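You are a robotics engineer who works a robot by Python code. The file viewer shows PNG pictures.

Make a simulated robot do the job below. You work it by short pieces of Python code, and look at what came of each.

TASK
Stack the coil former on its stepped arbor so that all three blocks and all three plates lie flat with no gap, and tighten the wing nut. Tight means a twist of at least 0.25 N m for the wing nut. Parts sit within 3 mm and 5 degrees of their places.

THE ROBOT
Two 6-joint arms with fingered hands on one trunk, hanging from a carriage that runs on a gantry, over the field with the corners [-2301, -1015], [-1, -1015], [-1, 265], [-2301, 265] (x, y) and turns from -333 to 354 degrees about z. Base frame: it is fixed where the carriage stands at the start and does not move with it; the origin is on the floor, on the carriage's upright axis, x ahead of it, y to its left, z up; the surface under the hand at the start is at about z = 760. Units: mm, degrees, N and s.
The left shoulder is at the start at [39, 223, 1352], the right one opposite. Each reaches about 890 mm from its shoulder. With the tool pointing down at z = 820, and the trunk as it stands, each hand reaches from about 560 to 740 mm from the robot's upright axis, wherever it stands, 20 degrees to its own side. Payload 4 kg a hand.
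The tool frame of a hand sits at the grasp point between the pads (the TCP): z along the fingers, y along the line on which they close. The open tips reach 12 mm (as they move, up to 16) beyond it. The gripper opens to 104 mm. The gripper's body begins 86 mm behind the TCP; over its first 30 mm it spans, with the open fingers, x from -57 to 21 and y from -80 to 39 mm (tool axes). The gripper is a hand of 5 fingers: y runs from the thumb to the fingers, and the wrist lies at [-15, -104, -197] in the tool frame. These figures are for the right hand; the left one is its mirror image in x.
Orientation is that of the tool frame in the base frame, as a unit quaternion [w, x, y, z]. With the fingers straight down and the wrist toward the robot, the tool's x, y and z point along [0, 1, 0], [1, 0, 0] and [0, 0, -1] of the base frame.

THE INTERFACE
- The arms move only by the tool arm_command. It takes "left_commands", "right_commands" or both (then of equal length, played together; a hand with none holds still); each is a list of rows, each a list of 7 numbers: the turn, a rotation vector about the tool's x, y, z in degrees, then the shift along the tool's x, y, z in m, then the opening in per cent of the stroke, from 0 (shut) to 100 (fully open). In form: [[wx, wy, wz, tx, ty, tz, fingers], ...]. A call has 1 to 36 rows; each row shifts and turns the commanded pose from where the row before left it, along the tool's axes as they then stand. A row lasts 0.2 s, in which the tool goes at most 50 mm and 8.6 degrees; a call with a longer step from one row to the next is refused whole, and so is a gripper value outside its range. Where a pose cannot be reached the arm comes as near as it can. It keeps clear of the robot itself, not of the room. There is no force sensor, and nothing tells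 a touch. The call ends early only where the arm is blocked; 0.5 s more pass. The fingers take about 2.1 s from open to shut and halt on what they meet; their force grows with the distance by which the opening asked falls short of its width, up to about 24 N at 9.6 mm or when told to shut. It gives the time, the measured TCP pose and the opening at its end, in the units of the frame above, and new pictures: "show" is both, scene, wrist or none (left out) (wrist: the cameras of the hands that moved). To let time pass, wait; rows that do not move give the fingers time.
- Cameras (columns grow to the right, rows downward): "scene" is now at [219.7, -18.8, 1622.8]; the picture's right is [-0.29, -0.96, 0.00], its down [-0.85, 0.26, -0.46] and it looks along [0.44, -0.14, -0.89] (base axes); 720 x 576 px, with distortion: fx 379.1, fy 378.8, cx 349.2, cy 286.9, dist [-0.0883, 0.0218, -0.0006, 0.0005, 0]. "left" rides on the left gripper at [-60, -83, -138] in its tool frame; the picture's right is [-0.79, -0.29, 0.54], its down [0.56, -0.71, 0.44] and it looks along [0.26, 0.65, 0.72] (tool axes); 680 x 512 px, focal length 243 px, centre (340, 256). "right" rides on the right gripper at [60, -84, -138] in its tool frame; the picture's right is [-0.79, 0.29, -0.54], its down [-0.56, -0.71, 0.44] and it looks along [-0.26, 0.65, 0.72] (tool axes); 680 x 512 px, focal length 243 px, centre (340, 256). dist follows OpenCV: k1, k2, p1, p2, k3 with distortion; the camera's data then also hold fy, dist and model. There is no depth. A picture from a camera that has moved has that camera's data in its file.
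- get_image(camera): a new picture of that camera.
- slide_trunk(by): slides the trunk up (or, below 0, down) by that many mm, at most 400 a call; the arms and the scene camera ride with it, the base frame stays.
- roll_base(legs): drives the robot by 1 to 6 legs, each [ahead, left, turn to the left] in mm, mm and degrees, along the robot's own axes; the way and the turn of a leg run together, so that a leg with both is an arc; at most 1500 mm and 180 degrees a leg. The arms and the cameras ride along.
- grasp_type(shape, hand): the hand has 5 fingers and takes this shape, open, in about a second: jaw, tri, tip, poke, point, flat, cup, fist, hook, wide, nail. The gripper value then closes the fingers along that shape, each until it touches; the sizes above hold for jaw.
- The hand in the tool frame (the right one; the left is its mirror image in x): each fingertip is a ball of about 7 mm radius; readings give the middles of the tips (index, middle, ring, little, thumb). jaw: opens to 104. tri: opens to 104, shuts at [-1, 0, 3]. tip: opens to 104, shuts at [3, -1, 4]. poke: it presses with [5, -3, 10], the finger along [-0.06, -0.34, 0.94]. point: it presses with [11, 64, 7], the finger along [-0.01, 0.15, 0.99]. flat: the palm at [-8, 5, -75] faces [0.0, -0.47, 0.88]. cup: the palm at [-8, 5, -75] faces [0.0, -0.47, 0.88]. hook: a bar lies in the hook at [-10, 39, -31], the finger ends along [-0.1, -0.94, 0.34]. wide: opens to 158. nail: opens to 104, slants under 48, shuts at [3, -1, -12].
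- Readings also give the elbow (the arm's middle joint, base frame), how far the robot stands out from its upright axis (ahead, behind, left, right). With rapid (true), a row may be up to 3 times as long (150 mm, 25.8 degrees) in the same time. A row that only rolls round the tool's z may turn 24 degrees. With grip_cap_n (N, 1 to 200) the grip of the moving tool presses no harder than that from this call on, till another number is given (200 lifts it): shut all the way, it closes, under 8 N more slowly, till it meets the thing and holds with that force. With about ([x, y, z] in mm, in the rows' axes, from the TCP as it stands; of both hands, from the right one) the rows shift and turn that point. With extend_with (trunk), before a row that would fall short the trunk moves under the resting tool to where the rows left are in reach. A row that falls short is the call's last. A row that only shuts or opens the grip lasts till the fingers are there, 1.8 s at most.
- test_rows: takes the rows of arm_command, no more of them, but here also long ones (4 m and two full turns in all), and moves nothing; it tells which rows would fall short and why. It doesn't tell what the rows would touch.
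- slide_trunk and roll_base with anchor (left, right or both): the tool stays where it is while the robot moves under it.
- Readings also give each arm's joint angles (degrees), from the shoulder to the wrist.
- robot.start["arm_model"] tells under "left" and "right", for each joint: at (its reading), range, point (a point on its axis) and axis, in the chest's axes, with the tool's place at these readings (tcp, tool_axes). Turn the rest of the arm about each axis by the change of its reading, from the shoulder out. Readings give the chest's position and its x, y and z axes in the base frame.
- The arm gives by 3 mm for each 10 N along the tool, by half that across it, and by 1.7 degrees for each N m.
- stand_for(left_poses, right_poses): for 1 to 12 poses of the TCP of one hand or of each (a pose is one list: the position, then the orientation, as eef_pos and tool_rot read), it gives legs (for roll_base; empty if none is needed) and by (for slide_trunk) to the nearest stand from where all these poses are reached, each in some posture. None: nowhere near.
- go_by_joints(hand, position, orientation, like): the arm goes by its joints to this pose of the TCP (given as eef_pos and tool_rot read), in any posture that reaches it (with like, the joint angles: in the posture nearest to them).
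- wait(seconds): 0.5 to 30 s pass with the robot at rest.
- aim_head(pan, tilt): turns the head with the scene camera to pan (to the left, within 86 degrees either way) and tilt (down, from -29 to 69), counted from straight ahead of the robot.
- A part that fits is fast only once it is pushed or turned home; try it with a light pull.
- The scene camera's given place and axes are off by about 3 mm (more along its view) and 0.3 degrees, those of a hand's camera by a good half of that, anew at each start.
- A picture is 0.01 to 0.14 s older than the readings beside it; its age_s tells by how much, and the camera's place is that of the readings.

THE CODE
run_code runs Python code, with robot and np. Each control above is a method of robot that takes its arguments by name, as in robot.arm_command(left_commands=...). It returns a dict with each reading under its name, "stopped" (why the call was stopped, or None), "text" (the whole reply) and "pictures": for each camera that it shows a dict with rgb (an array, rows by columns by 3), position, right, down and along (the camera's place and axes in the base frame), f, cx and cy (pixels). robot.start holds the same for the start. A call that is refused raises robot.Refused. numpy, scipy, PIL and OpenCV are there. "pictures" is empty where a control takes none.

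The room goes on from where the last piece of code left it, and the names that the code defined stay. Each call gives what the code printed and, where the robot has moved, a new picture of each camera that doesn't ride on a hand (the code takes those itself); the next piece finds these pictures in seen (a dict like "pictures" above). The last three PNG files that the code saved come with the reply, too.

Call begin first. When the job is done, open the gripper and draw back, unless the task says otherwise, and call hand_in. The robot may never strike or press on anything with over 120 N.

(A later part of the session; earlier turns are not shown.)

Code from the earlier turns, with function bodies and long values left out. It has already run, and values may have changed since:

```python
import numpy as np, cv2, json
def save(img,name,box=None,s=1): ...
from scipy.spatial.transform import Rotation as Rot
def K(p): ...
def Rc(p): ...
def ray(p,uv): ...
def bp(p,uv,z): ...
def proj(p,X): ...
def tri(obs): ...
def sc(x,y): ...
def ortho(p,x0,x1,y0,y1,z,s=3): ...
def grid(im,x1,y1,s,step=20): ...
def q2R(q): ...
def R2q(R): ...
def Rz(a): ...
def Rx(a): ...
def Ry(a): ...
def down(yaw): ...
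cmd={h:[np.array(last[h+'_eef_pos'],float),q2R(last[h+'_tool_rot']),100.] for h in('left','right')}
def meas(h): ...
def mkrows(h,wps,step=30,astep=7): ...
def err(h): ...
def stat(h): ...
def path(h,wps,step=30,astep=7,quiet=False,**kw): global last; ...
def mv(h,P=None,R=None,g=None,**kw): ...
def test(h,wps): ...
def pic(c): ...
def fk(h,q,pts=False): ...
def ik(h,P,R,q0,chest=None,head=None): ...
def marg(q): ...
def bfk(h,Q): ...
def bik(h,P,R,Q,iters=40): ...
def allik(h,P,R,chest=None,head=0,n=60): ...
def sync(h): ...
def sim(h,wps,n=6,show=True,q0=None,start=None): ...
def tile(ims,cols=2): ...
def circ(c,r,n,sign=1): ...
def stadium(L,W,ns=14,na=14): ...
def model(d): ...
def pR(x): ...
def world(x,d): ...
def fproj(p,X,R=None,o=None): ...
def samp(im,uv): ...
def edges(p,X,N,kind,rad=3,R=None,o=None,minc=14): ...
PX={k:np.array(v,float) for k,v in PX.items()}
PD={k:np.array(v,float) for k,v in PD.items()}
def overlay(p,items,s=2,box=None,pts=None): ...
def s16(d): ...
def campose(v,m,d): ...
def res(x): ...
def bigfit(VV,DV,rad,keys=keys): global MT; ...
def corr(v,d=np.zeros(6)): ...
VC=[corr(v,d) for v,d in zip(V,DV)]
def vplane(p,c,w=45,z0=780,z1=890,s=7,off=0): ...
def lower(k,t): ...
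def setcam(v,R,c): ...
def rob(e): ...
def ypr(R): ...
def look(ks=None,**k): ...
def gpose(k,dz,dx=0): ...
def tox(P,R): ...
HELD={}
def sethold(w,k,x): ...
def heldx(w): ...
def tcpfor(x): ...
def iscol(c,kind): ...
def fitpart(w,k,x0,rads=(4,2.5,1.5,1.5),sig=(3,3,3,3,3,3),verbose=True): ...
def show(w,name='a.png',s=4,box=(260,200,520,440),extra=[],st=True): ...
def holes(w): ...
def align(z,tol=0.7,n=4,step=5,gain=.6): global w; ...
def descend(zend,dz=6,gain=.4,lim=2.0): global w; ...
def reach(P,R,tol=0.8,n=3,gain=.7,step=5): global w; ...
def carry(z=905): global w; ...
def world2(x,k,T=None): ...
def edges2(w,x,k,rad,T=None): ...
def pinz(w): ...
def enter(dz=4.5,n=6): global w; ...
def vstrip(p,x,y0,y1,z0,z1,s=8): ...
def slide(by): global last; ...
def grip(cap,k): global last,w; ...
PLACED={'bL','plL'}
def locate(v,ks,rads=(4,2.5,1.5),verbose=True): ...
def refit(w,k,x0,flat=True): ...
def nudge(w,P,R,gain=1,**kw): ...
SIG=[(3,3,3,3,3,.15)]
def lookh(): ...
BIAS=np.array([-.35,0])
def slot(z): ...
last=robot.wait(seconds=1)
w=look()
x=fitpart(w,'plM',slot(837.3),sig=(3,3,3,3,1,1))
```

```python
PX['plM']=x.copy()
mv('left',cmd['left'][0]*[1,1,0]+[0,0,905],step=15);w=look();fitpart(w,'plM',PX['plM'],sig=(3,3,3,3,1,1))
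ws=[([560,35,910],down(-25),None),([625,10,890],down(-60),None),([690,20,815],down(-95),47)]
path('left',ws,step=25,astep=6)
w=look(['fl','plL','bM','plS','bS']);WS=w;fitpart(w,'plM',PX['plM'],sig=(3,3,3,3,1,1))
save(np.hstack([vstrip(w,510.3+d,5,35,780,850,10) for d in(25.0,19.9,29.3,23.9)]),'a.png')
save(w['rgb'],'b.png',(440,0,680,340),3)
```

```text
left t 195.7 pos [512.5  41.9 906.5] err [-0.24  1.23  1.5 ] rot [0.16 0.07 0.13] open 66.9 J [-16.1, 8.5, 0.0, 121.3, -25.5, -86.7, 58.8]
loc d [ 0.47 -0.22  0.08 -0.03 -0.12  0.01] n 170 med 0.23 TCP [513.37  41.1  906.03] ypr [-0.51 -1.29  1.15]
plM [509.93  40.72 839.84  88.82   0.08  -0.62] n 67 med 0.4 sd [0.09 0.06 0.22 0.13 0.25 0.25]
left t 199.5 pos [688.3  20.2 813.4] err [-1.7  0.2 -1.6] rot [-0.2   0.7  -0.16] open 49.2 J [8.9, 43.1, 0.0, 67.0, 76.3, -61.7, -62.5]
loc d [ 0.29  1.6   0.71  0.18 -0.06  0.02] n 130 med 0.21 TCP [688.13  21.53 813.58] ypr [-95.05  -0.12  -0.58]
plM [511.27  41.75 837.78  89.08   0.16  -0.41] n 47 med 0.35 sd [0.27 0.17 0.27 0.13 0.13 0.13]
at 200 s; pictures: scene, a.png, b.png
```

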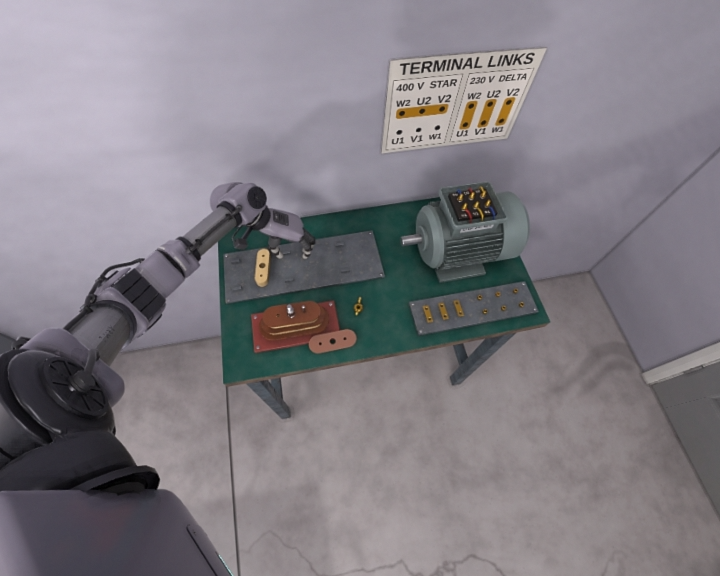

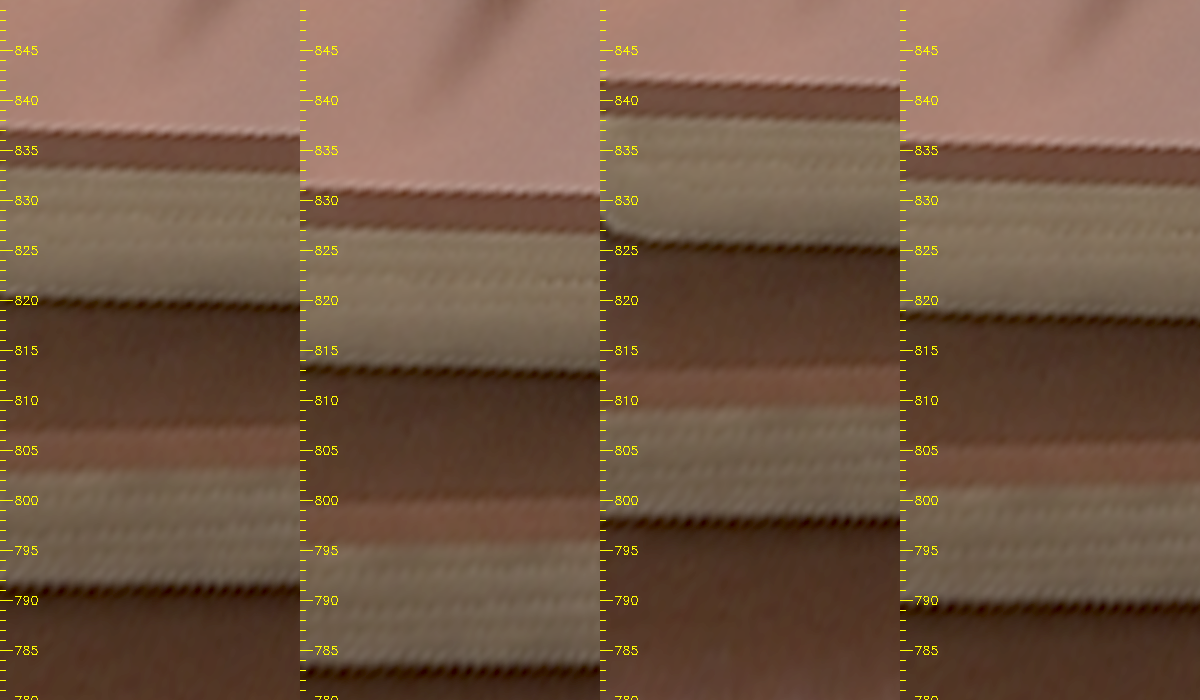

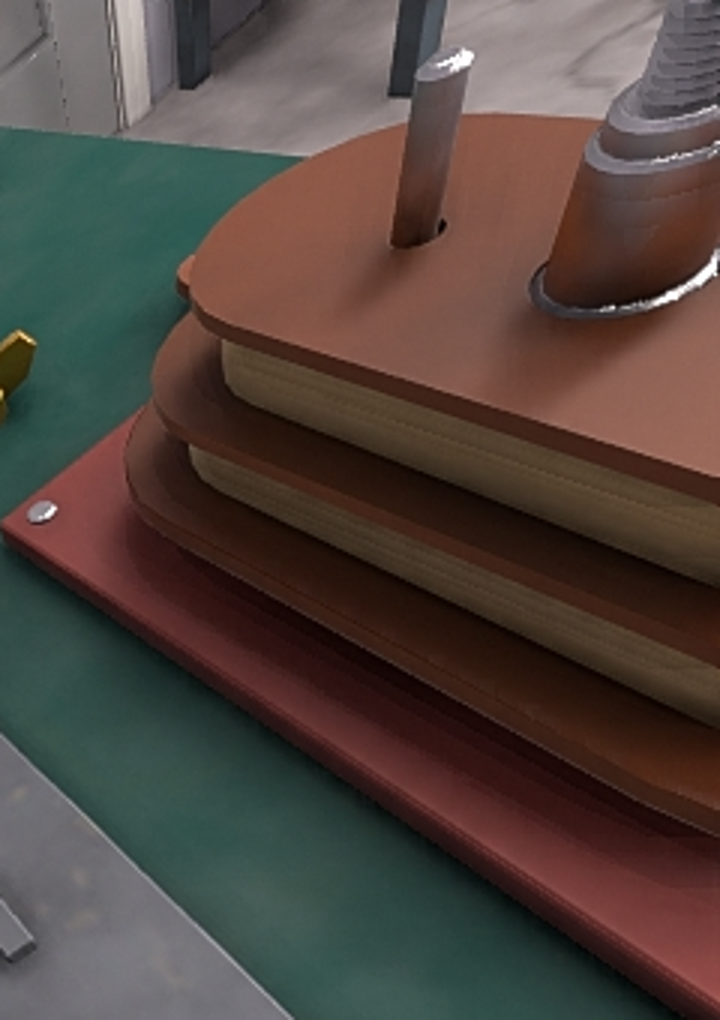

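```python
PX['plM']=np.array([510.45,40.8,837.4,88.9,0,0]);PLACED.add('plM')
ST=['fl','plS','plL','bM','bS','plM'];SIG[0]=(3,)*6
Pg,Rg=gpose('bS',-2.8,-0.5)
path('left',[(Pg+[0,0,35],Rg,None)],step=20);w=look();PX['bS']=refit(w,'bS',PX['bS']);Pg,Rg=gpose('bS',-2.8,-0.5)
reach(Pg+[0,0,14],Rg,tol=1.5,step=10,n=2);reach(Pg,Rg,tol=1,n=2);print(Pg,cmd['left'][0]);show(w)
```

```text
left t 201.1 pos [681.8 104.3 819. ] err [-1.66 -0.08  0.12] rot [-0.1   0.24  0.36] open 49.0 J [-5.1, 54.3, 0.0, 71.9, 93.3, -57.4, -70.8]
loc d [-0.52  0.44  0.06  0.09  0.03  0.04] n 149 med 0.24 TCP [681.37 104.41 819.53] ypr [-99.06   0.17  -0.25]
bS [683.88 104.31 786.68  -9.15   0.08   0.12] n 84 med 0.26 sd [0.04 0.06 0.1  0.09 0.08 0.07]
bS [683.9  104.3  786.67  -9.15   0.1    0.15] n 84 med 0.28 sd [0.04 0.06 0.1  0.09 0.08 0.07]
loc d [-0.4  -0.3   0.73 -0.05  0.08  0.03] n 176 med 0.26 TCP [683.27 105.63 797.94] ypr [-99.49  -0.1   -0.42]
loc d [-0.13 -0.67 -0.47  0.08 -0.06  0.14] n 134 med 0.23 TCP [684.17 105.29 783.31] ypr [-98.9    0.06   0.17]
loc d [-0.34 -0.36  0.3  -0.04  0.06  0.09] n 178 med 0.27 TCP [682.83 104.27 784.25] ypr [-99.02  -0.05   0.09]
[683.41 104.38 783.87] [684.44 102.86 783.7 ]
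at 204 s; pictures: scene, a.png
```

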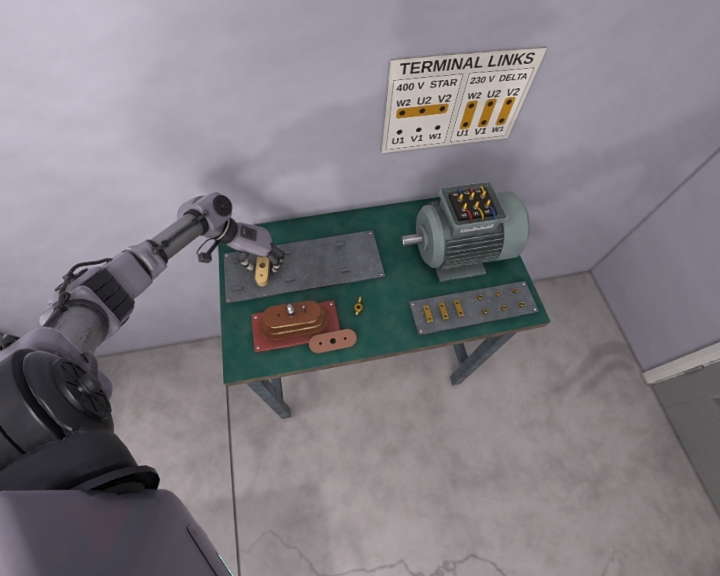

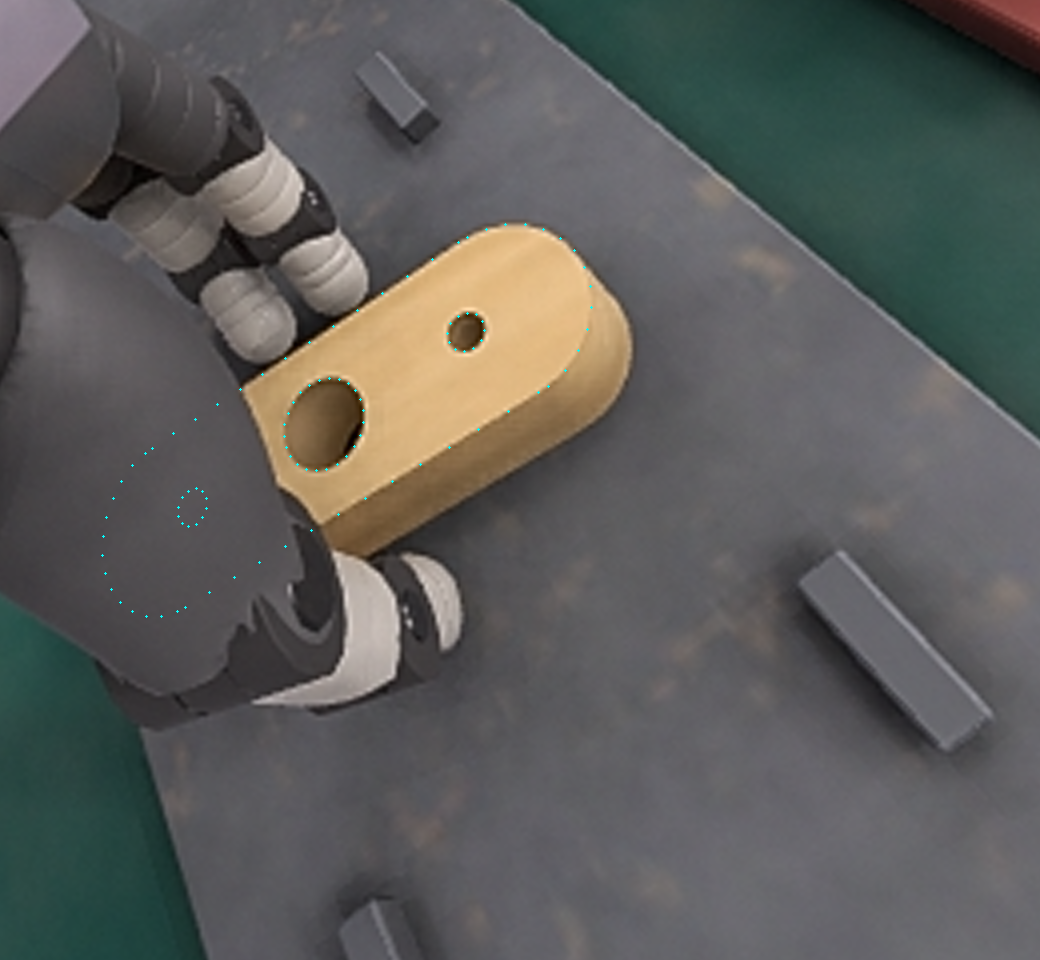

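```python
ST.remove('bS');grip(16,'bS')
mv('left',cmd['left'][0]+[0,0,30],step=8,quiet=True);w=lookh()
assert abs(HELD['p'][2])<5 and last['left_opening']>20
path('left',[([680,40,880],down(-90),None)],step=20)
carry(915)
align(902,n=1,gain=.8);align(892,n=1,gain=.7);print(align(886,tol=.6));show(w)
```

```text
26.8 [[-7.4, 19.9, 4.3], [9.4, 20.0, 2.5], [27.1, -4.6, -66.8], [42.5, -8.9, -69.6], [-1.1, -20.9, 2.7]]
bS [684.06 103.64 786.34  -9.09  -0.39   0.87] n 77 med 0.24 sd [0.04 0.1  0.14 0.17 0.24 0.16]
 in hand [ 1.29 -0.26 -2.32] 
bS [684.85 103.19 815.94  -9.66  -1.29   0.81] inhand [ 1.12 -0.44 -2.56] [89.92 -1.19  0.92] cmd-seen [ 0.76 -0.08  0.32]
left t 209.4 pos [678.8  38.7 880.7] err [-1.2 -1.3  0.7] rot [-0.11  0.34 -0.  ] open 26.7 J [-5.3, 56.1, 0.0, 87.1, 81.2, -53.7, -43.1]
left t 213.8 pos [509.6  40.  914.3] err [-1.18  0.48  1.83] rot [0.13 0.36 0.09] open 26.1 J [-16.5, 9.1, 0.0, 123.5, -23.8, -87.7, 60.3]
bS [509.88  40.66 915.05  89.34   0.58   0.65] inhand [ 1.59 -0.45 -2.09] [89.12 -0.51  1.19] cmd-seen [ 0.43  0.48 -0.52]
  underside z 895.4  centre err [-0.64 -0.23] pin err [-1.04 -0.23] tilt [0.58 0.65]
bS [509.54  39.78 901.66  90.28   0.54  -0.31] inhand [ 1.6  -0.67 -1.8 ] [89.74  0.03  0.77] cmd-seen [ 0.9   1.4  -0.48]
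  underside z 882.1  centre err [-0.66 -1.1 ] pin err [-0.56 -1.1 ] tilt [ 0.54 -0.31]
bS [511.53  42.01 891.29  90.14   0.78  -0.28] inhand [ 1.65 -0.6  -1.68] [89.62  0.22  0.8 ] cmd-seen [-0.5  -0.12  0.09]
  underside z 871.7  centre err [1.32 1.04] pin err [1.35 1.04] tilt [ 0.78 -0.28]
bS [510.    40.87 886.75  91.79   0.34   0.16] inhand [ 0.81 -0.66 -1.84] [91.22  0.29  0.76] cmd-seen [ 0.24 -0.61 -0.51]
  underside z 867.1  centre err [-0.35  0.05] pin err [0.53 0.06] tilt [0.34 0.16]
True
at 216 s; pictures: scene, a.png
```

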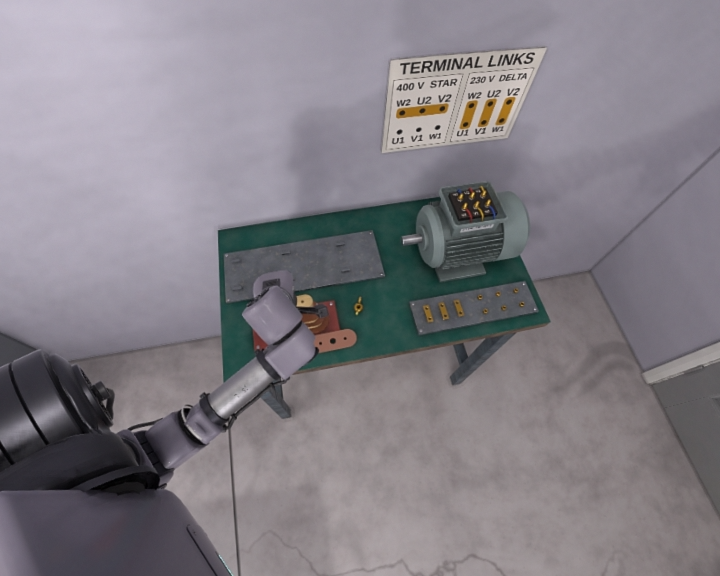

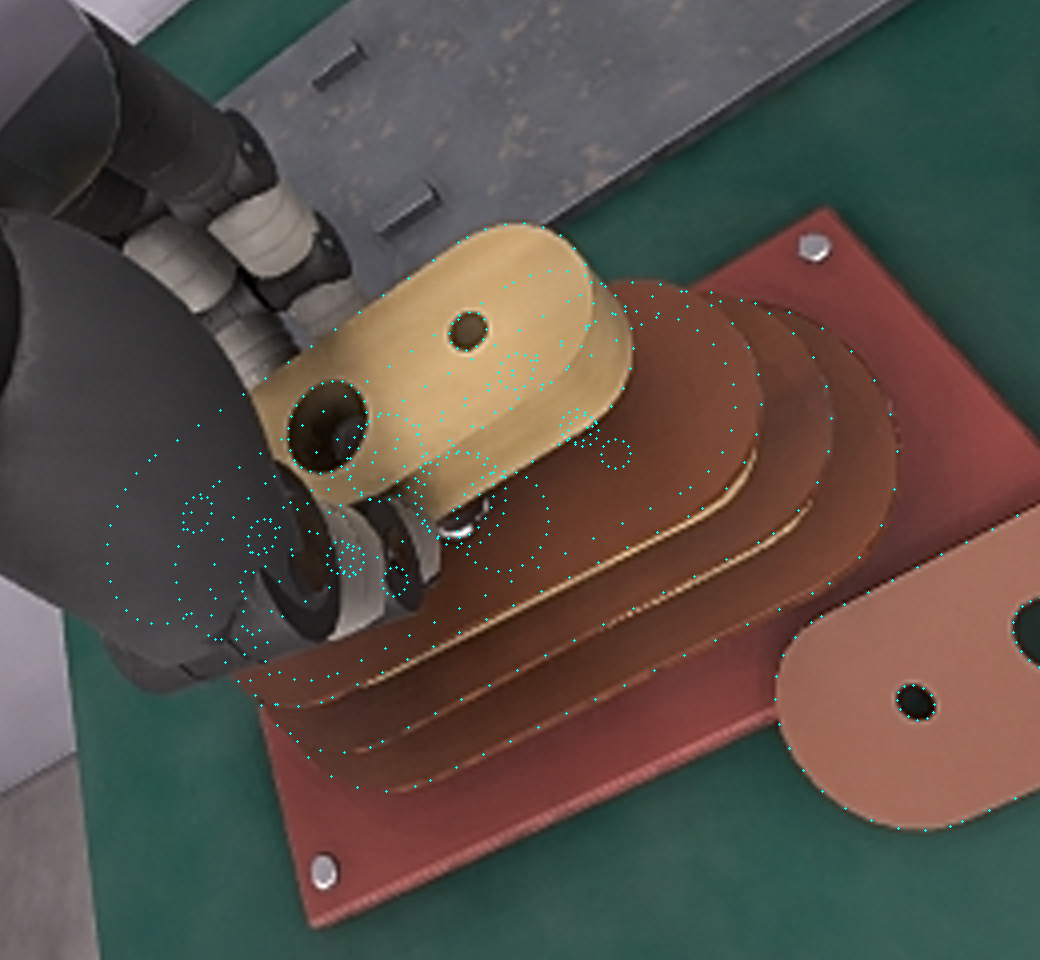

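```python
if enter():
    print(descend(857.6,dz=3))
show(w,st=False)
```

```text
underside z 867.1  centre err [-0.35  0.05] pin err [0.53 0.06] tilt [0.34 0.16]
bS [509.91  40.78 882.86  91.72   0.31   0.33] inhand [ 0.82 -0.68 -1.9 ] [91.16  0.26  0.98] cmd-seen [-0.05 -0.55 -1.06]
  underside z 863.3  centre err [-0.5  -0.03] pin err [ 0.34 -0.02] tilt [0.31 0.33]
  pin end z 863.4
bS [509.69  40.48 881.32  90.2    0.17  -0.31] inhand [ 1.47 -0.85 -1.68] [89.68  0.11  0.34] cmd-seen [-0.25  0.41 -1.24]
  underside z 861.7  centre err [-0.5  -0.28] pin err [-0.45 -0.28] tilt [ 0.17 -0.31]
  pin end z 861.8
bS [509.49  40.45 877.84  90.2    0.21  -0.29] inhand [ 1.49 -0.8  -1.66] [89.6   0.14  0.43] cmd-seen [ 0.23  0.55 -0.79]
  underside z 858.2  centre err [-0.71 -0.33] pin err [-0.66 -0.33] tilt [ 0.21 -0.29]
bS [510.39  41.37 873.94  89.63   0.31  -0.29] inhand [ 1.49 -0.8  -1.65] [89.55  0.2   0.42] cmd-seen [-0.34 -0.26  0.1 ]
  underside z 854.3  centre err [0.19 0.56] pin err [-0.05  0.56] tilt [ 0.31 -0.29]
bS [510.07  40.56 873.27  90.64  -0.2    0.64] inhand [ 1.17 -1.02 -2.39] [90.18  0.13  0.95] cmd-seen [-0.27 -0.06 -1.5 ]
  underside z 853.7  centre err [-0.45 -0.07] pin err [-0.17 -0.07] tilt [-0.2   0.64]
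bS [510.15  40.13 869.01  90.81  -1.36   0.41] inhand [ 1.32 -0.78 -1.8 ] [90.4  -0.92  0.85] cmd-seen [-0.01  0.57 -0.81]
  underside z 849.4  centre err [-0.3  -0.11] pin err [ 0.07 -0.1 ] tilt [-1.36  0.41]
bS [510.35  40.47 866.13  90.19  -0.27  -0.03] inhand [ 1.38 -0.77 -1.76] [90.25 -0.46  0.82] cmd-seen [-0.15  0.53 -0.95]
  underside z 846.5  centre err [ 0.06 -0.14] pin err [ 0.11 -0.14] tilt [-0.27 -0.03]
bS [509.89  40.66 863.01  90.26   0.26   0.19] inhand [ 1.34 -0.85 -1.77] [90.32 -0.02  1.15] cmd-seen [ 0.21  0.39 -0.82]
  underside z 843.4  centre err [-0.47 -0.13] pin err [-0.39 -0.13] tilt [0.26 0.19]
bS [509.74  40.57 860.27  90.45   0.35   0.09] inhand [ 1.14 -1.06 -2.06] [90.51  0.09  1.03] cmd-seen [ 0.31  0.29 -0.79]
  underside z 840.7  centre err [-0.59 -0.25] pin err [-0.41 -0.25] tilt [0.35 0.09]
bS [509.74  40.4  858.15  89.81   0.2   -0.03] inhand [ 1.17 -0.94 -1.85] [90.38  0.22  0.85] cmd-seen [ 0.66  0.55 -1.55]
  underside z 838.5  centre err [-0.54 -0.37] pin err [-0.69 -0.37] tilt [ 0.2  -0.03]
True
at 223 s; pictures: scene, a.png
```

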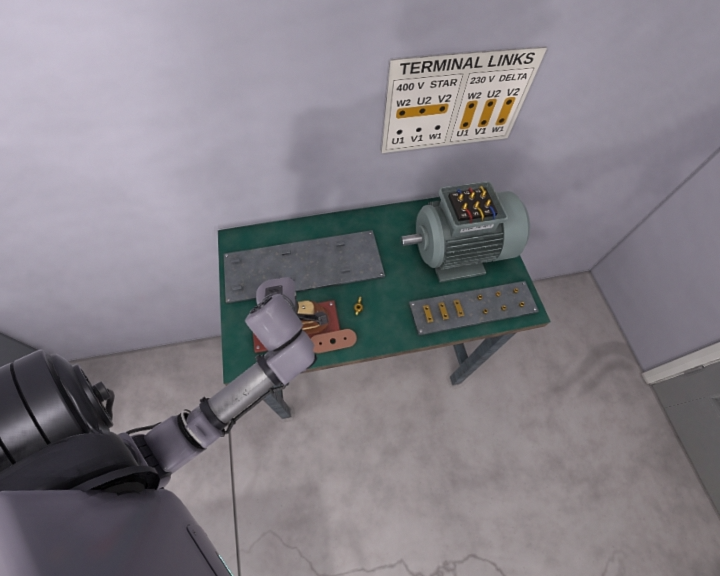

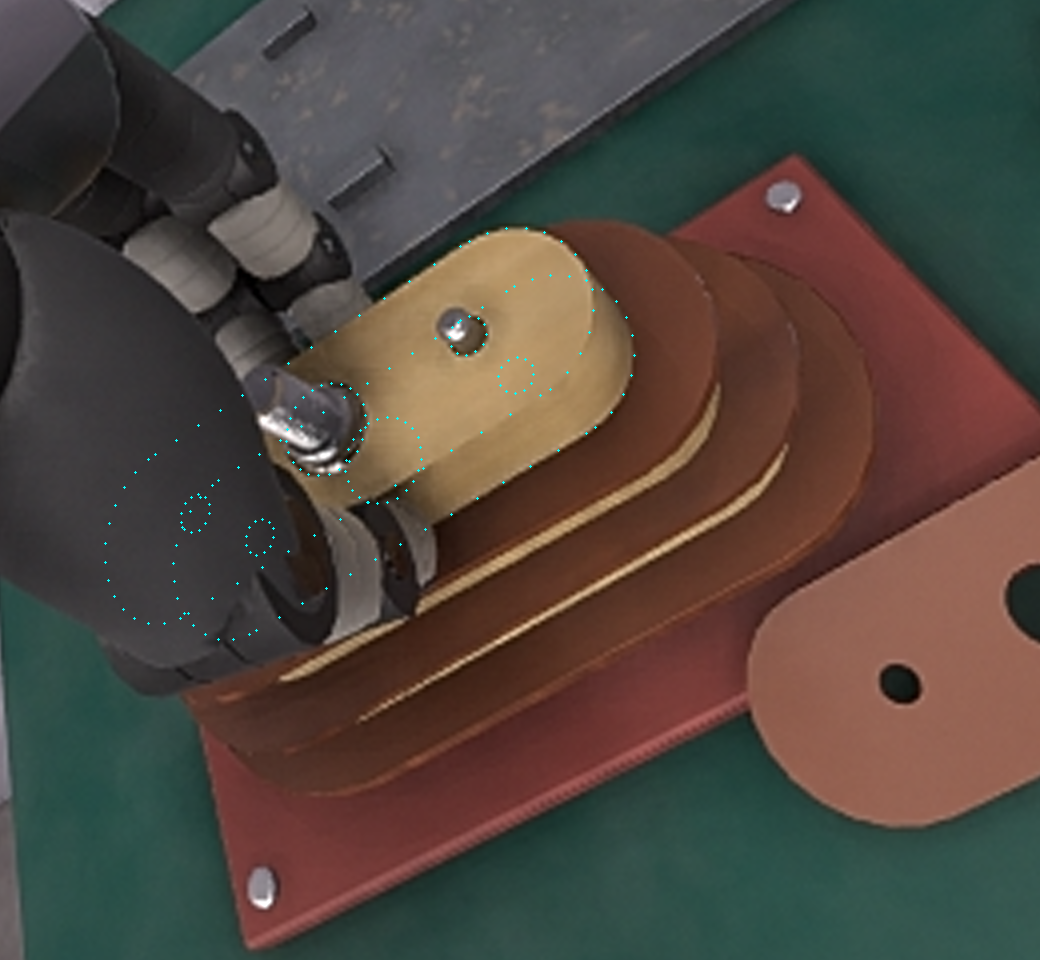

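```python
mv('left',g=48);w=look();PX['bS']=fitpart(w,'bS',slot(857))
mv('left',cmd['left'][0]*[1,1,0]+[0,0,910],step=15);w=look();fitpart(w,'bS',PX['bS']);PLACED.add('bS');ST.append('bS')
mv('left',[500,-30,915],down(-15));w=look();WP=w;print(fitpart(w,'plS',PX['plS']),PX['plS'])
last=robot.grasp_type(shape='nail',hand='left');cmd['left'][2]=100;print(last['left_opening'],last['left_fingertips'])
ims=[]
for g in(60,52,46,40,30,20):
    mv('left',g=g,quiet=True,grip_cap_n=200);print(g,last['left_opening'],last['left_fingertips'])
    if g in(52,46,40,20):ims.append(pic('left')['rgb'][170:440,200:480])
save(tile(ims),'a.png',s=2)
save(w['rgb'],'b.png',s=1.6)
```

```text
left t 224.9 pos [509.9  39.9 855.4] err [-1.46  0.13  0.64] rot [-0.07  0.42  0.  ] open 49.9 J [-18.0, 7.4, 0.0, 113.8, -26.3, -77.4, 63.3]
loc d [ 0.54  0.23 -0.08 -0.06 -0.15  0.14] n 176 med 0.23 TCP [510.88  39.   856.64] ypr [-0.55 -0.91 -0.02]
bS [510.38  40.26 857.04  89.94   0.19   0.15] n 66 med 0.4 sd [0.11 0.05 0.19 0.18 0.28 0.17]
left t 226.1 pos [510.7  39.8 910.9] err [-0.66  0.03  0.9 ] rot [-0.07  0.42  0.  ] open 49.9 J [-16.4, 9.1, 0.0, 122.8, -24.2, -87.2, 59.3]
loc d [ 0.55 -0.69 -0.58 -0.17 -0.16  0.13] n 173 med 0.21 TCP [511.29  39.98 911.1 ] ypr [-0.67 -0.99 -0.28]
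bS [510.08  40.64 858.38  89.88   0.1   -0.07] n 87 med 0.36 sd [0.09 0.05 0.21 0.14 0.31 0.19]
left t 227.1 pos [499.2 -30.1 914.7] err [-0.8 -0.1 -0.3] rot [0.29 0.37 0.05] open 49.9 J [-8.0, 1.1, 0.0, 118.9, -23.8, -83.5, 41.0]
loc d [ 0.48  0.32 -1.1  -0.02 -0.11  0.1 ] n 244 med 0.24 TCP [500.62 -30.63 914.61] ypr [-15.     0.24   0.15]
plS [453.   -41.64 769.38  91.28   0.52 -19.55] n 104 med 0.22 sd [0.06 0.04 0.26 0.07 0.32 0.49]
[453.   -41.64 769.38  91.28   0.52 -19.55] [452.99 -41.6  770.2   91.17   0.42 -19.9 ]
97.3 [[-11.6, 56.4, 3.8], [10.0, -3.0, -43.1], [25.0, -6.6, -55.8], [41.5, -8.8, -62.2], [0.4, -58.9, 1.2]]
60 62.4 [[-9.2, 36.7, -1.9], [9.6, -4.2, -47.7], [25.0, -6.6, -55.8], [41.5, -8.8, -62.2], [-0.1, -38.1, -2.3]]
52 57.2 [[-10.0, 32.9, -5.5], [9.6, -4.2, -47.7], [25.8, -6.7, -56.7], [42.2, -9.7, -63.2], [0.3, -34.3, -7.5]]
46 37.3 [[-7.6, 24.2, -11.0], [9.7, -3.5, -48.5], [25.8, -6.7, -56.7], [42.0, -9.2, -64.5], [-1.5, -25.7, -10.5]]
40 41.2 [[-8.5, 26.7, -11.9], [10.0, -4.0, -47.4], [25.7, -7.7, -54.9], [42.0, -10.2, -61.5], [-0.1, -29.0, -13.0]]
30 30.6 [[-8.1, 22.0, -10.4], [10.0, -4.0, -47.4], [25.7, -7.7, -54.9], [42.0, -10.2, -61.5], [-1.9, -23.7, -12.9]]
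20 19.4 [[-7.2, 16.3, -12.0], [10.0, -4.0, -47.4], [25.7, -7.7, -54.9], [42.0, -10.2, -61.5], [-1.3, -17.8, -13.0]]
at 235 s; pictures: scene, a.png, b.png
```

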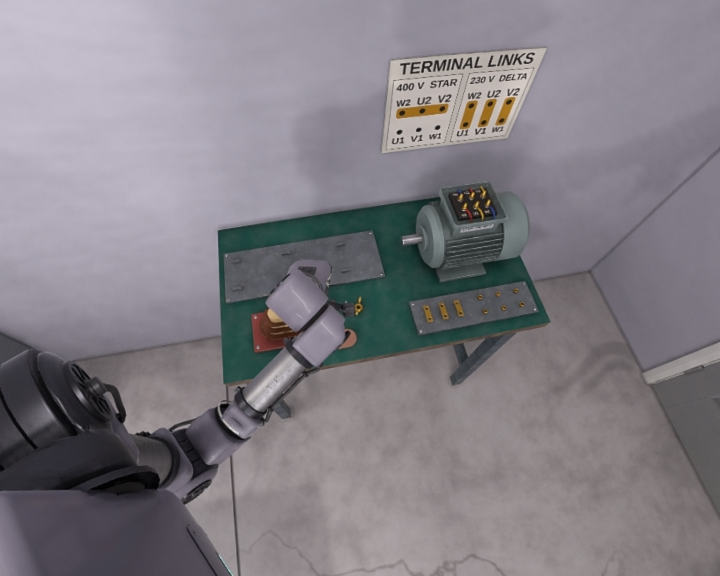

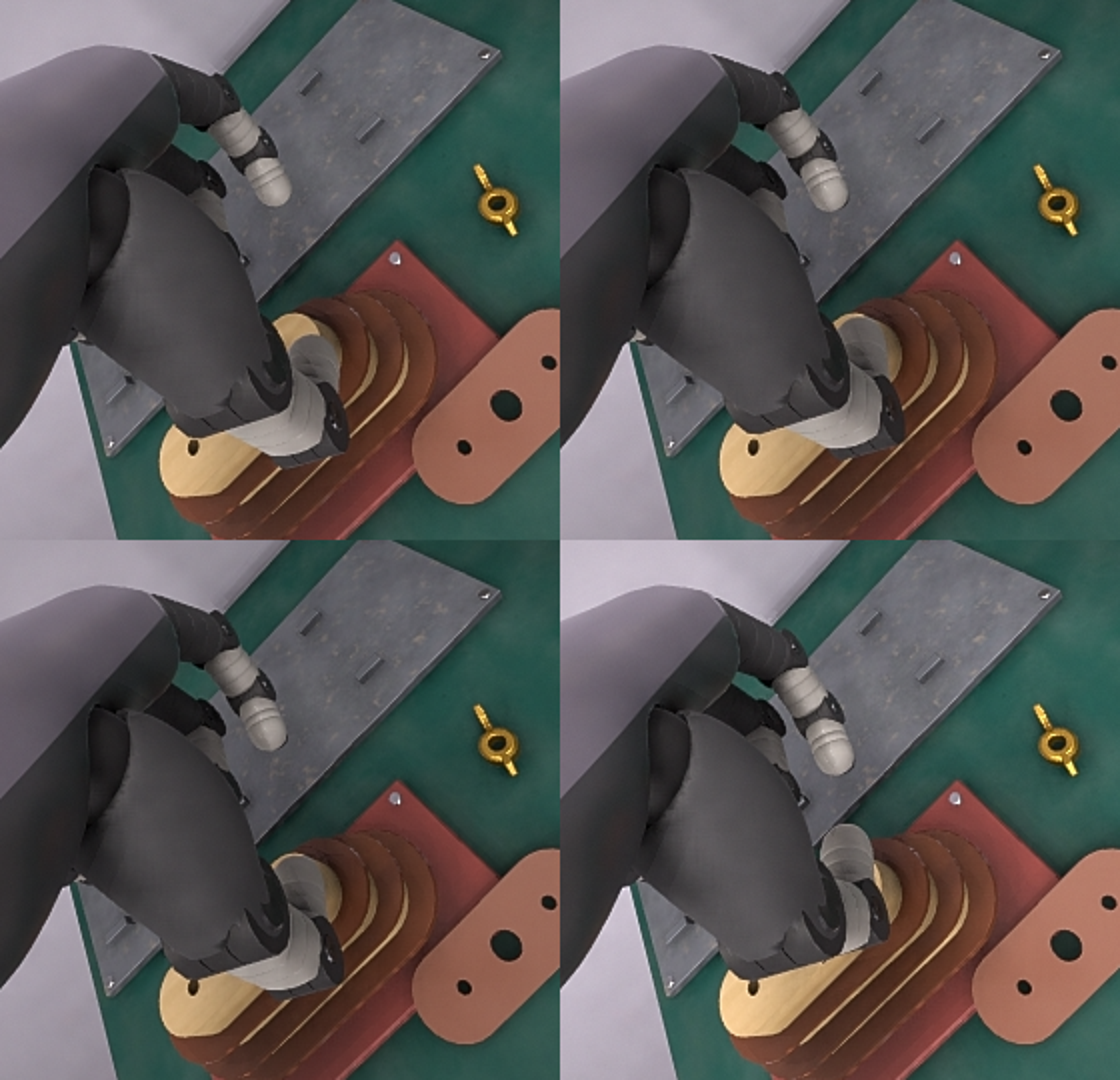

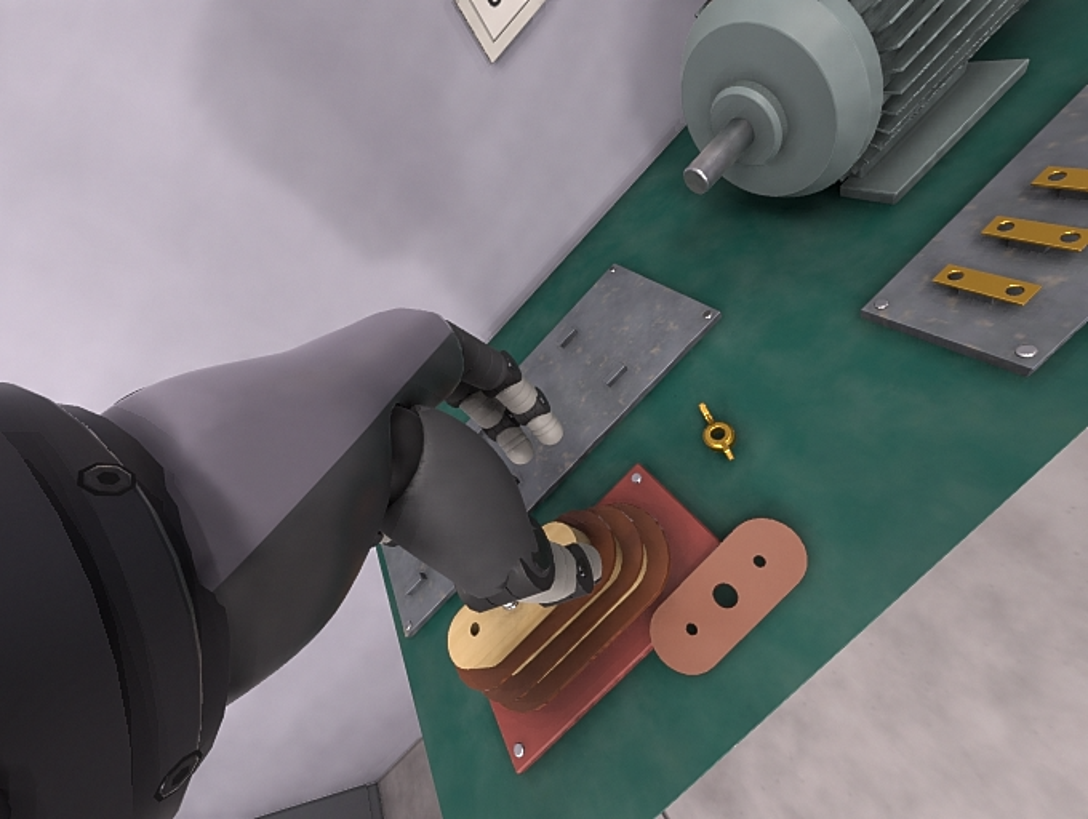

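```python
last=robot.grasp_type(shape='point',hand='left');cmd['left'][2]=100;print(last['left_opening'],last['left_fingertips'])
TIP=np.array(last['left_fingertips'][0])
for yaw in(0,-15,-25):
    R=down(yaw);print(yaw)
    sim('left',[(np.array(t)-R@TIP,R,None) for t in([453,-41.6,900],[453,-41.6,775],[468,-58,777],[468,-100,773])])
sim('left',[([468,-98,900],down(0),None),([468,-98,770],down(0),None)])
v=pic('left');save(v['rgb'],'a.png',s=1.6)
print('table edge',bp(WP,[[666/1.6,815/1.6],[1085/1.6,458/1.6]],759.5))
print('nut',tri([(VC[6],((895+.5)/1.6-.5,(421+.5)/1.6-.5)),(VC[2],(507,263)),(WP,((718+.5)/1.6-.5,(433+.5)/1.6-.5))]))
```

```text
0.0 [[-12.2, 67.8, -1.4], [10.0, -7.4, -52.6], [25.6, -9.4, -59.0], [42.2, -11.0, -61.3], [-19.4, 33.6, -27.5]]
0
[385.2 -29.4 898.6] [-17. -29.   0. 117. -55. -71.  48.] ok True marg -6 elbow [  37.  175. 1055.]
[385.2 -29.4 773.6] [-18. -18.   0.  95. -53. -60.  70.] ok True marg -4 elbow [  80.  216. 1032.]
[400.2 -45.8 775.6] [-14. -17.   0.  93. -52. -62.  70.] ok True marg 5 elbow [  97.  204. 1025.]
[400.2 -87.8 771.6] [ -8. -19.   0.  86. -55. -63.  72.] ok True marg 4 elbow [ 108.  169. 1024.]
-15
[390.67 -12.27 898.6 ] [-21. -24.   0. 124. -42. -68.  32.] ok True marg -1 elbow [  44.  211. 1049.]
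[390.67 -12.27 773.6 ] [-23. -14.   0. 101. -43. -52.  54.] ok True marg 1 elbow [  84.  253. 1032.]
[405.67 -28.67 775.6 ] [-19. -13.   0.  99. -42. -54.  53.] ok True marg 9 elbow [ 100.  240. 1025.]
[405.67 -70.67 771.6 ] [-13. -16.   0.  93. -45. -55.  55.] ok True marg 7 elbow [ 107.  204. 1022.]
-25
[396.71  -1.89 898.6 ] [-24. -19.   0. 128. -31. -68.  23.] ok True marg 4 elbow [  63.  243. 1041.]
[396.71  -1.89 773.6 ] [-25. -11.   0. 105. -34. -49.  42.] ok True marg 6 elbow [  96.  277. 1032.]
[411.71 -18.29 775.6 ] [-21. -10.   0. 103. -33. -51.  42.] ok True marg 13 elbow [ 111.  264. 1025.]
[411.71 -60.29 771.6 ] [-16. -12.   0.  97. -36. -51.  42.] ok True marg 11 elbow [ 115.  226. 1020.]
[468. -98. 900.] [  1. -15.   0. 104. -45. -82.  53.] ok True marg 8 elbow [ 154.  135. 1019.]
[468. -98. 770.] [ -1. -10.   0.  81. -45. -65.  71.] ok True marg 9 elbow [ 172.  159. 1012.]
table edge [[ 398.03   68.1   759.5 ]
 [ 392.65 -217.66  759.5 ]]
nut (array([ 528.71, -119.24,  771.51]), [array([0.5, 0.6]), array([-0.3, -0.1]), array([-0.4, -0.2])])
at 236 s; pictures: scene, a.png
```

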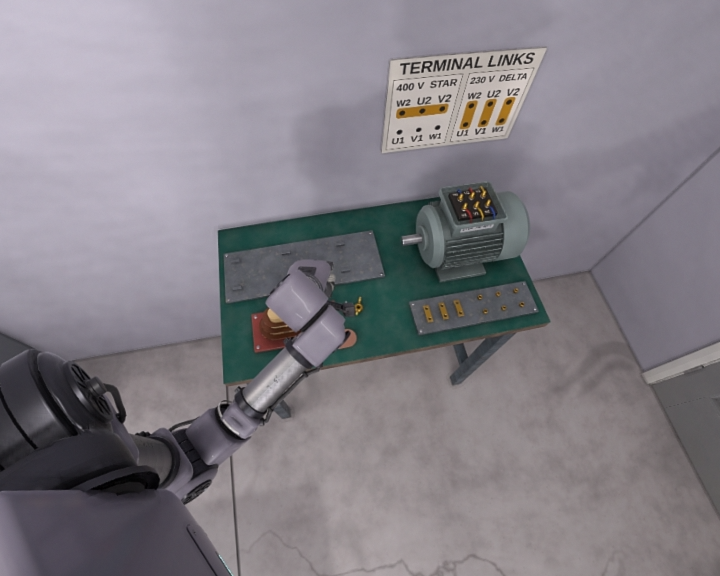

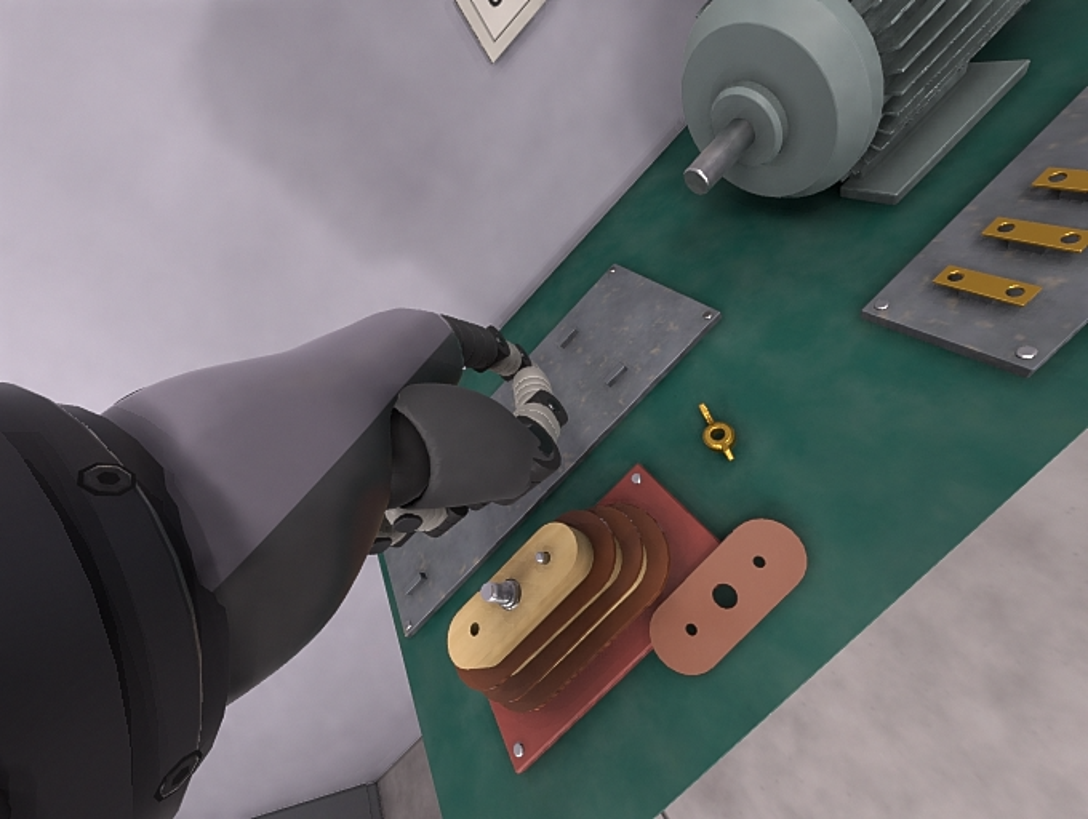

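```python
last=robot.grasp_type(shape='tip',hand='left');print(last['left_opening'],last['left_fingertips'])
def search(poses,xs,ys,zs,hs,q0=[-15,15,0,115,-20,-80,55.],top=8):
    G=np.array([(x,y,z,hd) for x in xs for y in ys for z in zs for hd in hs],float)
    CT=Rot.from_euler('z',G[:,3:4],degrees=True).as_matrix().transpose(0,2,1)
    Q=np.tile(np.array(q0,float),(len(G),1));M=[];QS=[]
    for P,R in poses:
        Qn,ok,m=bik('left',np.einsum('nij,nj->ni',CT,np.array(P)-G[:,:3]),CT@R,Q,20)
        m=np.minimum(np.minimum(m,Qn[:,3]-25),-Qn[:,5]-10);m=np.where(ok,m,-99);Q=np.where((m>-20)[:,None],Qn,Q);M.append(m);QS.append(Qn)
    M=np.array(M).T;QS=np.array(QS);s=M.min(1)
    for i in np.argsort(-s)[:top]: print(G[i],M[i].round())
    print(QS[:,np.argmax(s)].round())
search([([511,41,900],down(0)),([511,41,860],down(0)),([468,-98,900],down(0)),([468,-98,770],down(0)),([397,-30,775],down(-10)),([412,-88,775],down(-10))],(0,-50,-100,-150),range(-100,151,50),(1300,1350,1400),range(-80,-29,10))
```

```text
97.2 [[-11.0, 58.0, 2.7], [9.3, -3.8, -48.8], [25.6, -7.8, -56.2], [42.8, -10.0, -62.0], [-2.1, -53.4, 3.1]]
[-150.  150. 1400.  -70.] [42. 46. 35. 34. 37. 34.]
[-150.  -50. 1350.  -50.] [34. 41. 34. 37. 41. 35.]
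[-150.  -50. 1400.  -50.] [42. 44. 40. 35. 34. 33.]
[-150.   50. 1400.  -60.] [41. 45. 38. 35. 36. 33.]
[-150. -100. 1350.  -40.] [38. 45. 35. 32. 38. 31.]
[-150. -100. 1400.  -40.] [47. 44. 34. 31. 32. 30.]
[-150.   50. 1350.  -60.] [32. 40. 30. 37. 39. 34.]
[-150.  100. 1350.  -60.] [36. 43. 30. 33. 33. 30.]
[[-24.  45.   0. 101.   3. -71.  90.]
 [-20.  38.   0.  93.  -2. -66.  86.]
 [  3.  20.   0.  89. -15. -80.  72.]
 [  8.  14.   0.  59. -25. -56.  82.]
 [-12.  14.   0.  82. -24. -55.  76.]
 [ -2.  11.   0.  73. -26. -55.  74.]]
at 238 s; pictures: scene
```

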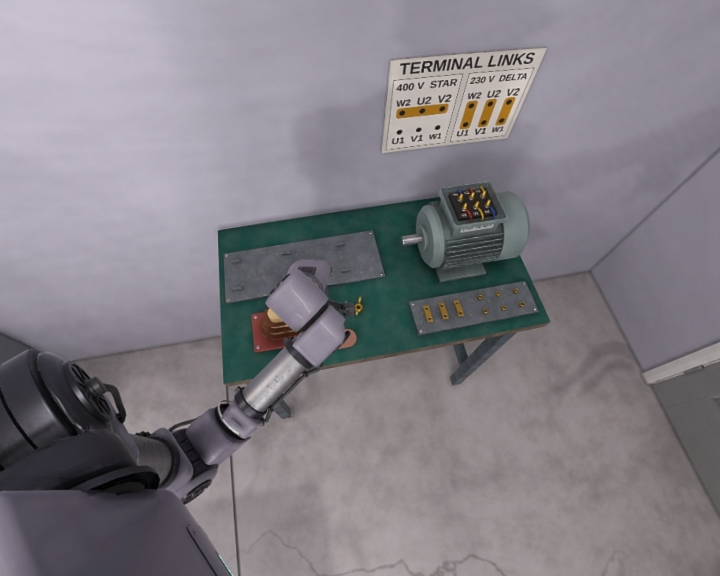

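```python
def goto_stand(x,y,hd=None):
    global last
    x0,y0,h0=last['robot x, y, heading'];d=Rz(-h0)@[x-x0,y-y0,0];legs=[[float(d[0]),float(d[1]),0]]
    if hd is not None: legs.append([0,0,float(hd-h0)])
    last=robot.roll_base(legs=legs);print(last['stopped'],last['robot x, y, heading'],last['chest position']);sync('left');sync('right')
goto_stand(-150,70);slide(20)
mv('left',[440,-20,910],down(-10),100);w=look();mv('left',[410,-25,850],down(-10));w=look()
fitpart(w,'plS',PX['plS']);show(w,s=2,box=(0,0,680,512))
```

```text
None [-147.6, 69.9, -58.8] [-147.7, 71.7, 1351.2]
None [-149.6, 71.4, 1368.9] [352.1, -91.3, 934.7] [353.6 -90.8 935.7]
left t 243.9 pos [441.5 -19.3 911.2] err [1.5 0.7 1.2] rot [-0.05  0.41 -0.14] open 95.3 J [-15.3, 28.0, 0.0, 114.5, -4.8, -78.1, 61.6]
loc d [ 0.45  0.53 -1.01  0.06 -0.08  0.12] n 193 med 0.23 TCP [441.89 -19.52 911.37] ypr [-10.03   0.14  -0.11]
left t 246.4 pos [411.  -23.6 851.4] err [1.  1.4 1.4] rot [-0.07  0.09 -0.14] open 95.3 J [-16.3, 17.6, 0.0, 107.1, -14.3, -69.3, 59.6]
loc d [ 1.35  0.38  0.5   0.07 -0.25 -0.01] n 115 med 0.18 TCP [412.36 -23.42 852.38] ypr [-10.09   0.02   0.02]
plS [452.66 -41.62 770.53  91.08   0.87 -21.13] n 104 med 0.26 sd [0.13 0.05 0.23 0.19 0.29 0.53]
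at 247 s; pictures: scene, a.png
```

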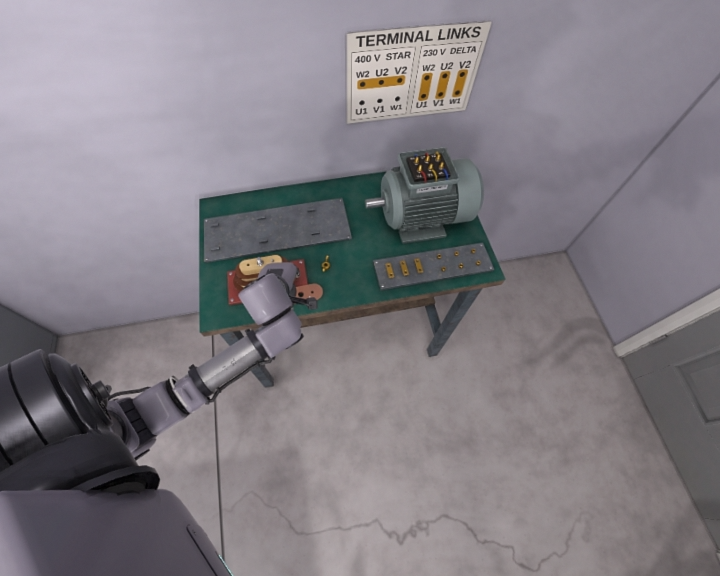

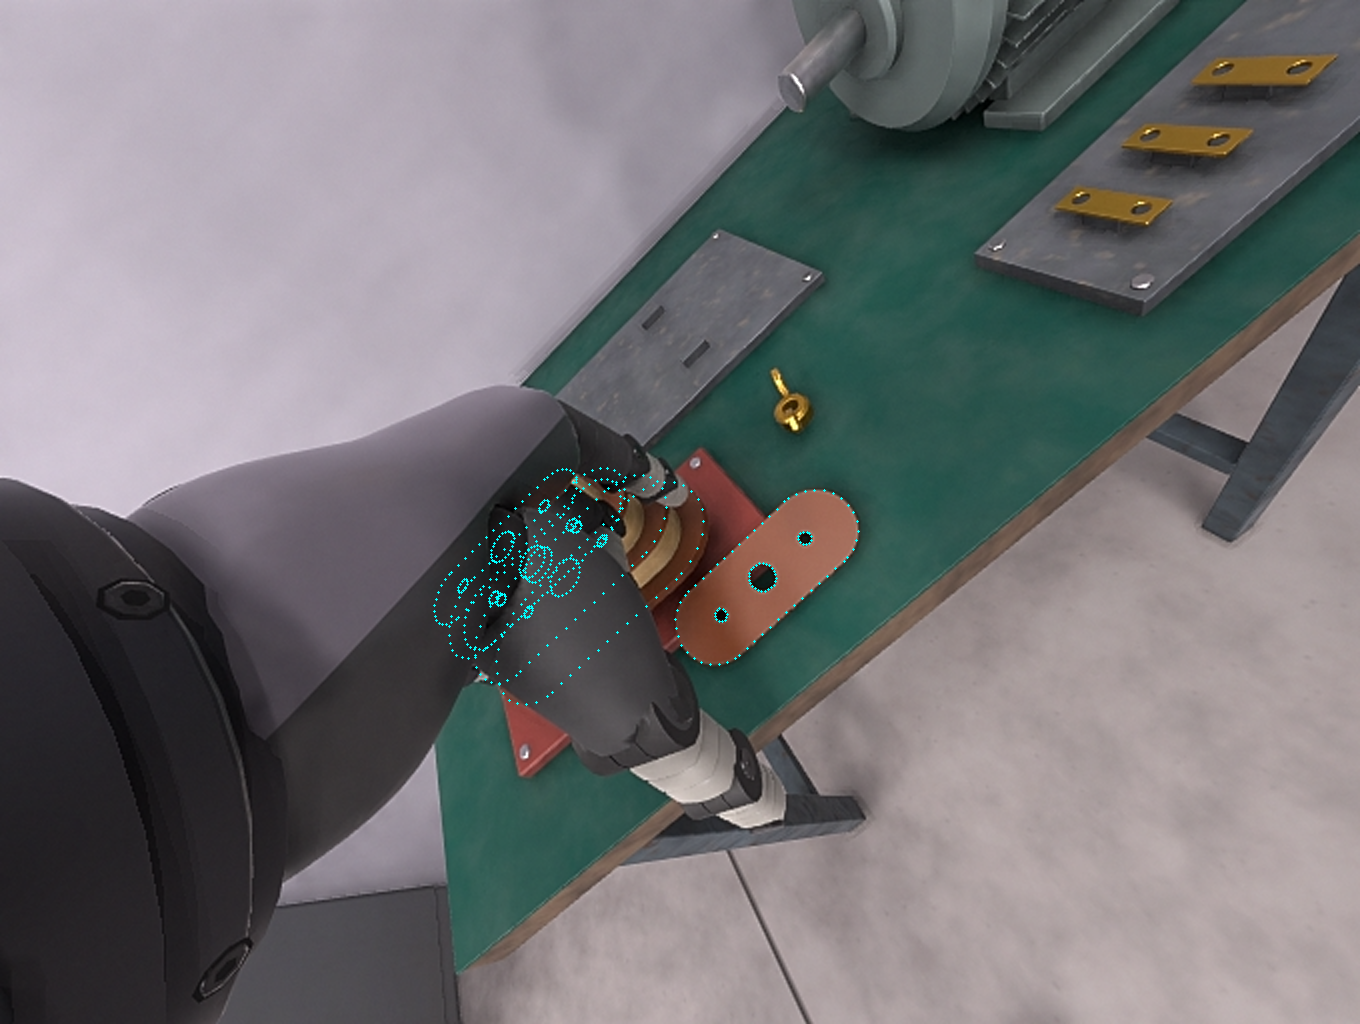

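```python
ST=['fl','plS','plL','bM','plM','bS']
TIP=np.array(last['left_fingertips'][0]);print(TIP)
Rd=down(-10)
def tipw(w): return w['P']+w['R']@np.array(last['left_fingertips'][0])
T0=np.array([451.5,-41.6,774.6])
reach(T0+[0,0,30]-Rd@TIP,Rd,tol=2,step=15,n=1,gain=1);reach(T0+[0,0,8]-Rd@TIP,Rd,tol=1,step=8,n=2);print(tipw(w))
def ball(c,r=7):
    d=c-w['position'];d/=np.linalg.norm(d);a=np.cross(d,[0,0,1]);a/=np.linalg.norm(a);b=np.cross(d,a);t=np.arange(20)*np.pi/10
    return c+r*(np.cos(t)[:,None]*a+np.sin(t)[:,None]*b)
save(overlay(w,[ball(tipw(w)),world(PX['plS'],PD['plS'])[0]],6,(280,190,450,340)),'a.png')
```

```text
[-11.   58.    2.7]
loc d [ 1.07 -0.03  0.95  0.02 -0.23 -0.03] n 92 med 0.19 TCP [397.07 -21.38 806.56] ypr [-10.12   0.02   0.14]
loc d [ 1.97  0.33  0.03 -0.04 -0.14  0.02] n 97 med 0.26 TCP [397.08 -20.62 784.75] ypr [-9.87 -0.19 -0.04]
[452.34 -41.4  782.25]
at 252 s; pictures: scene, a.png
```

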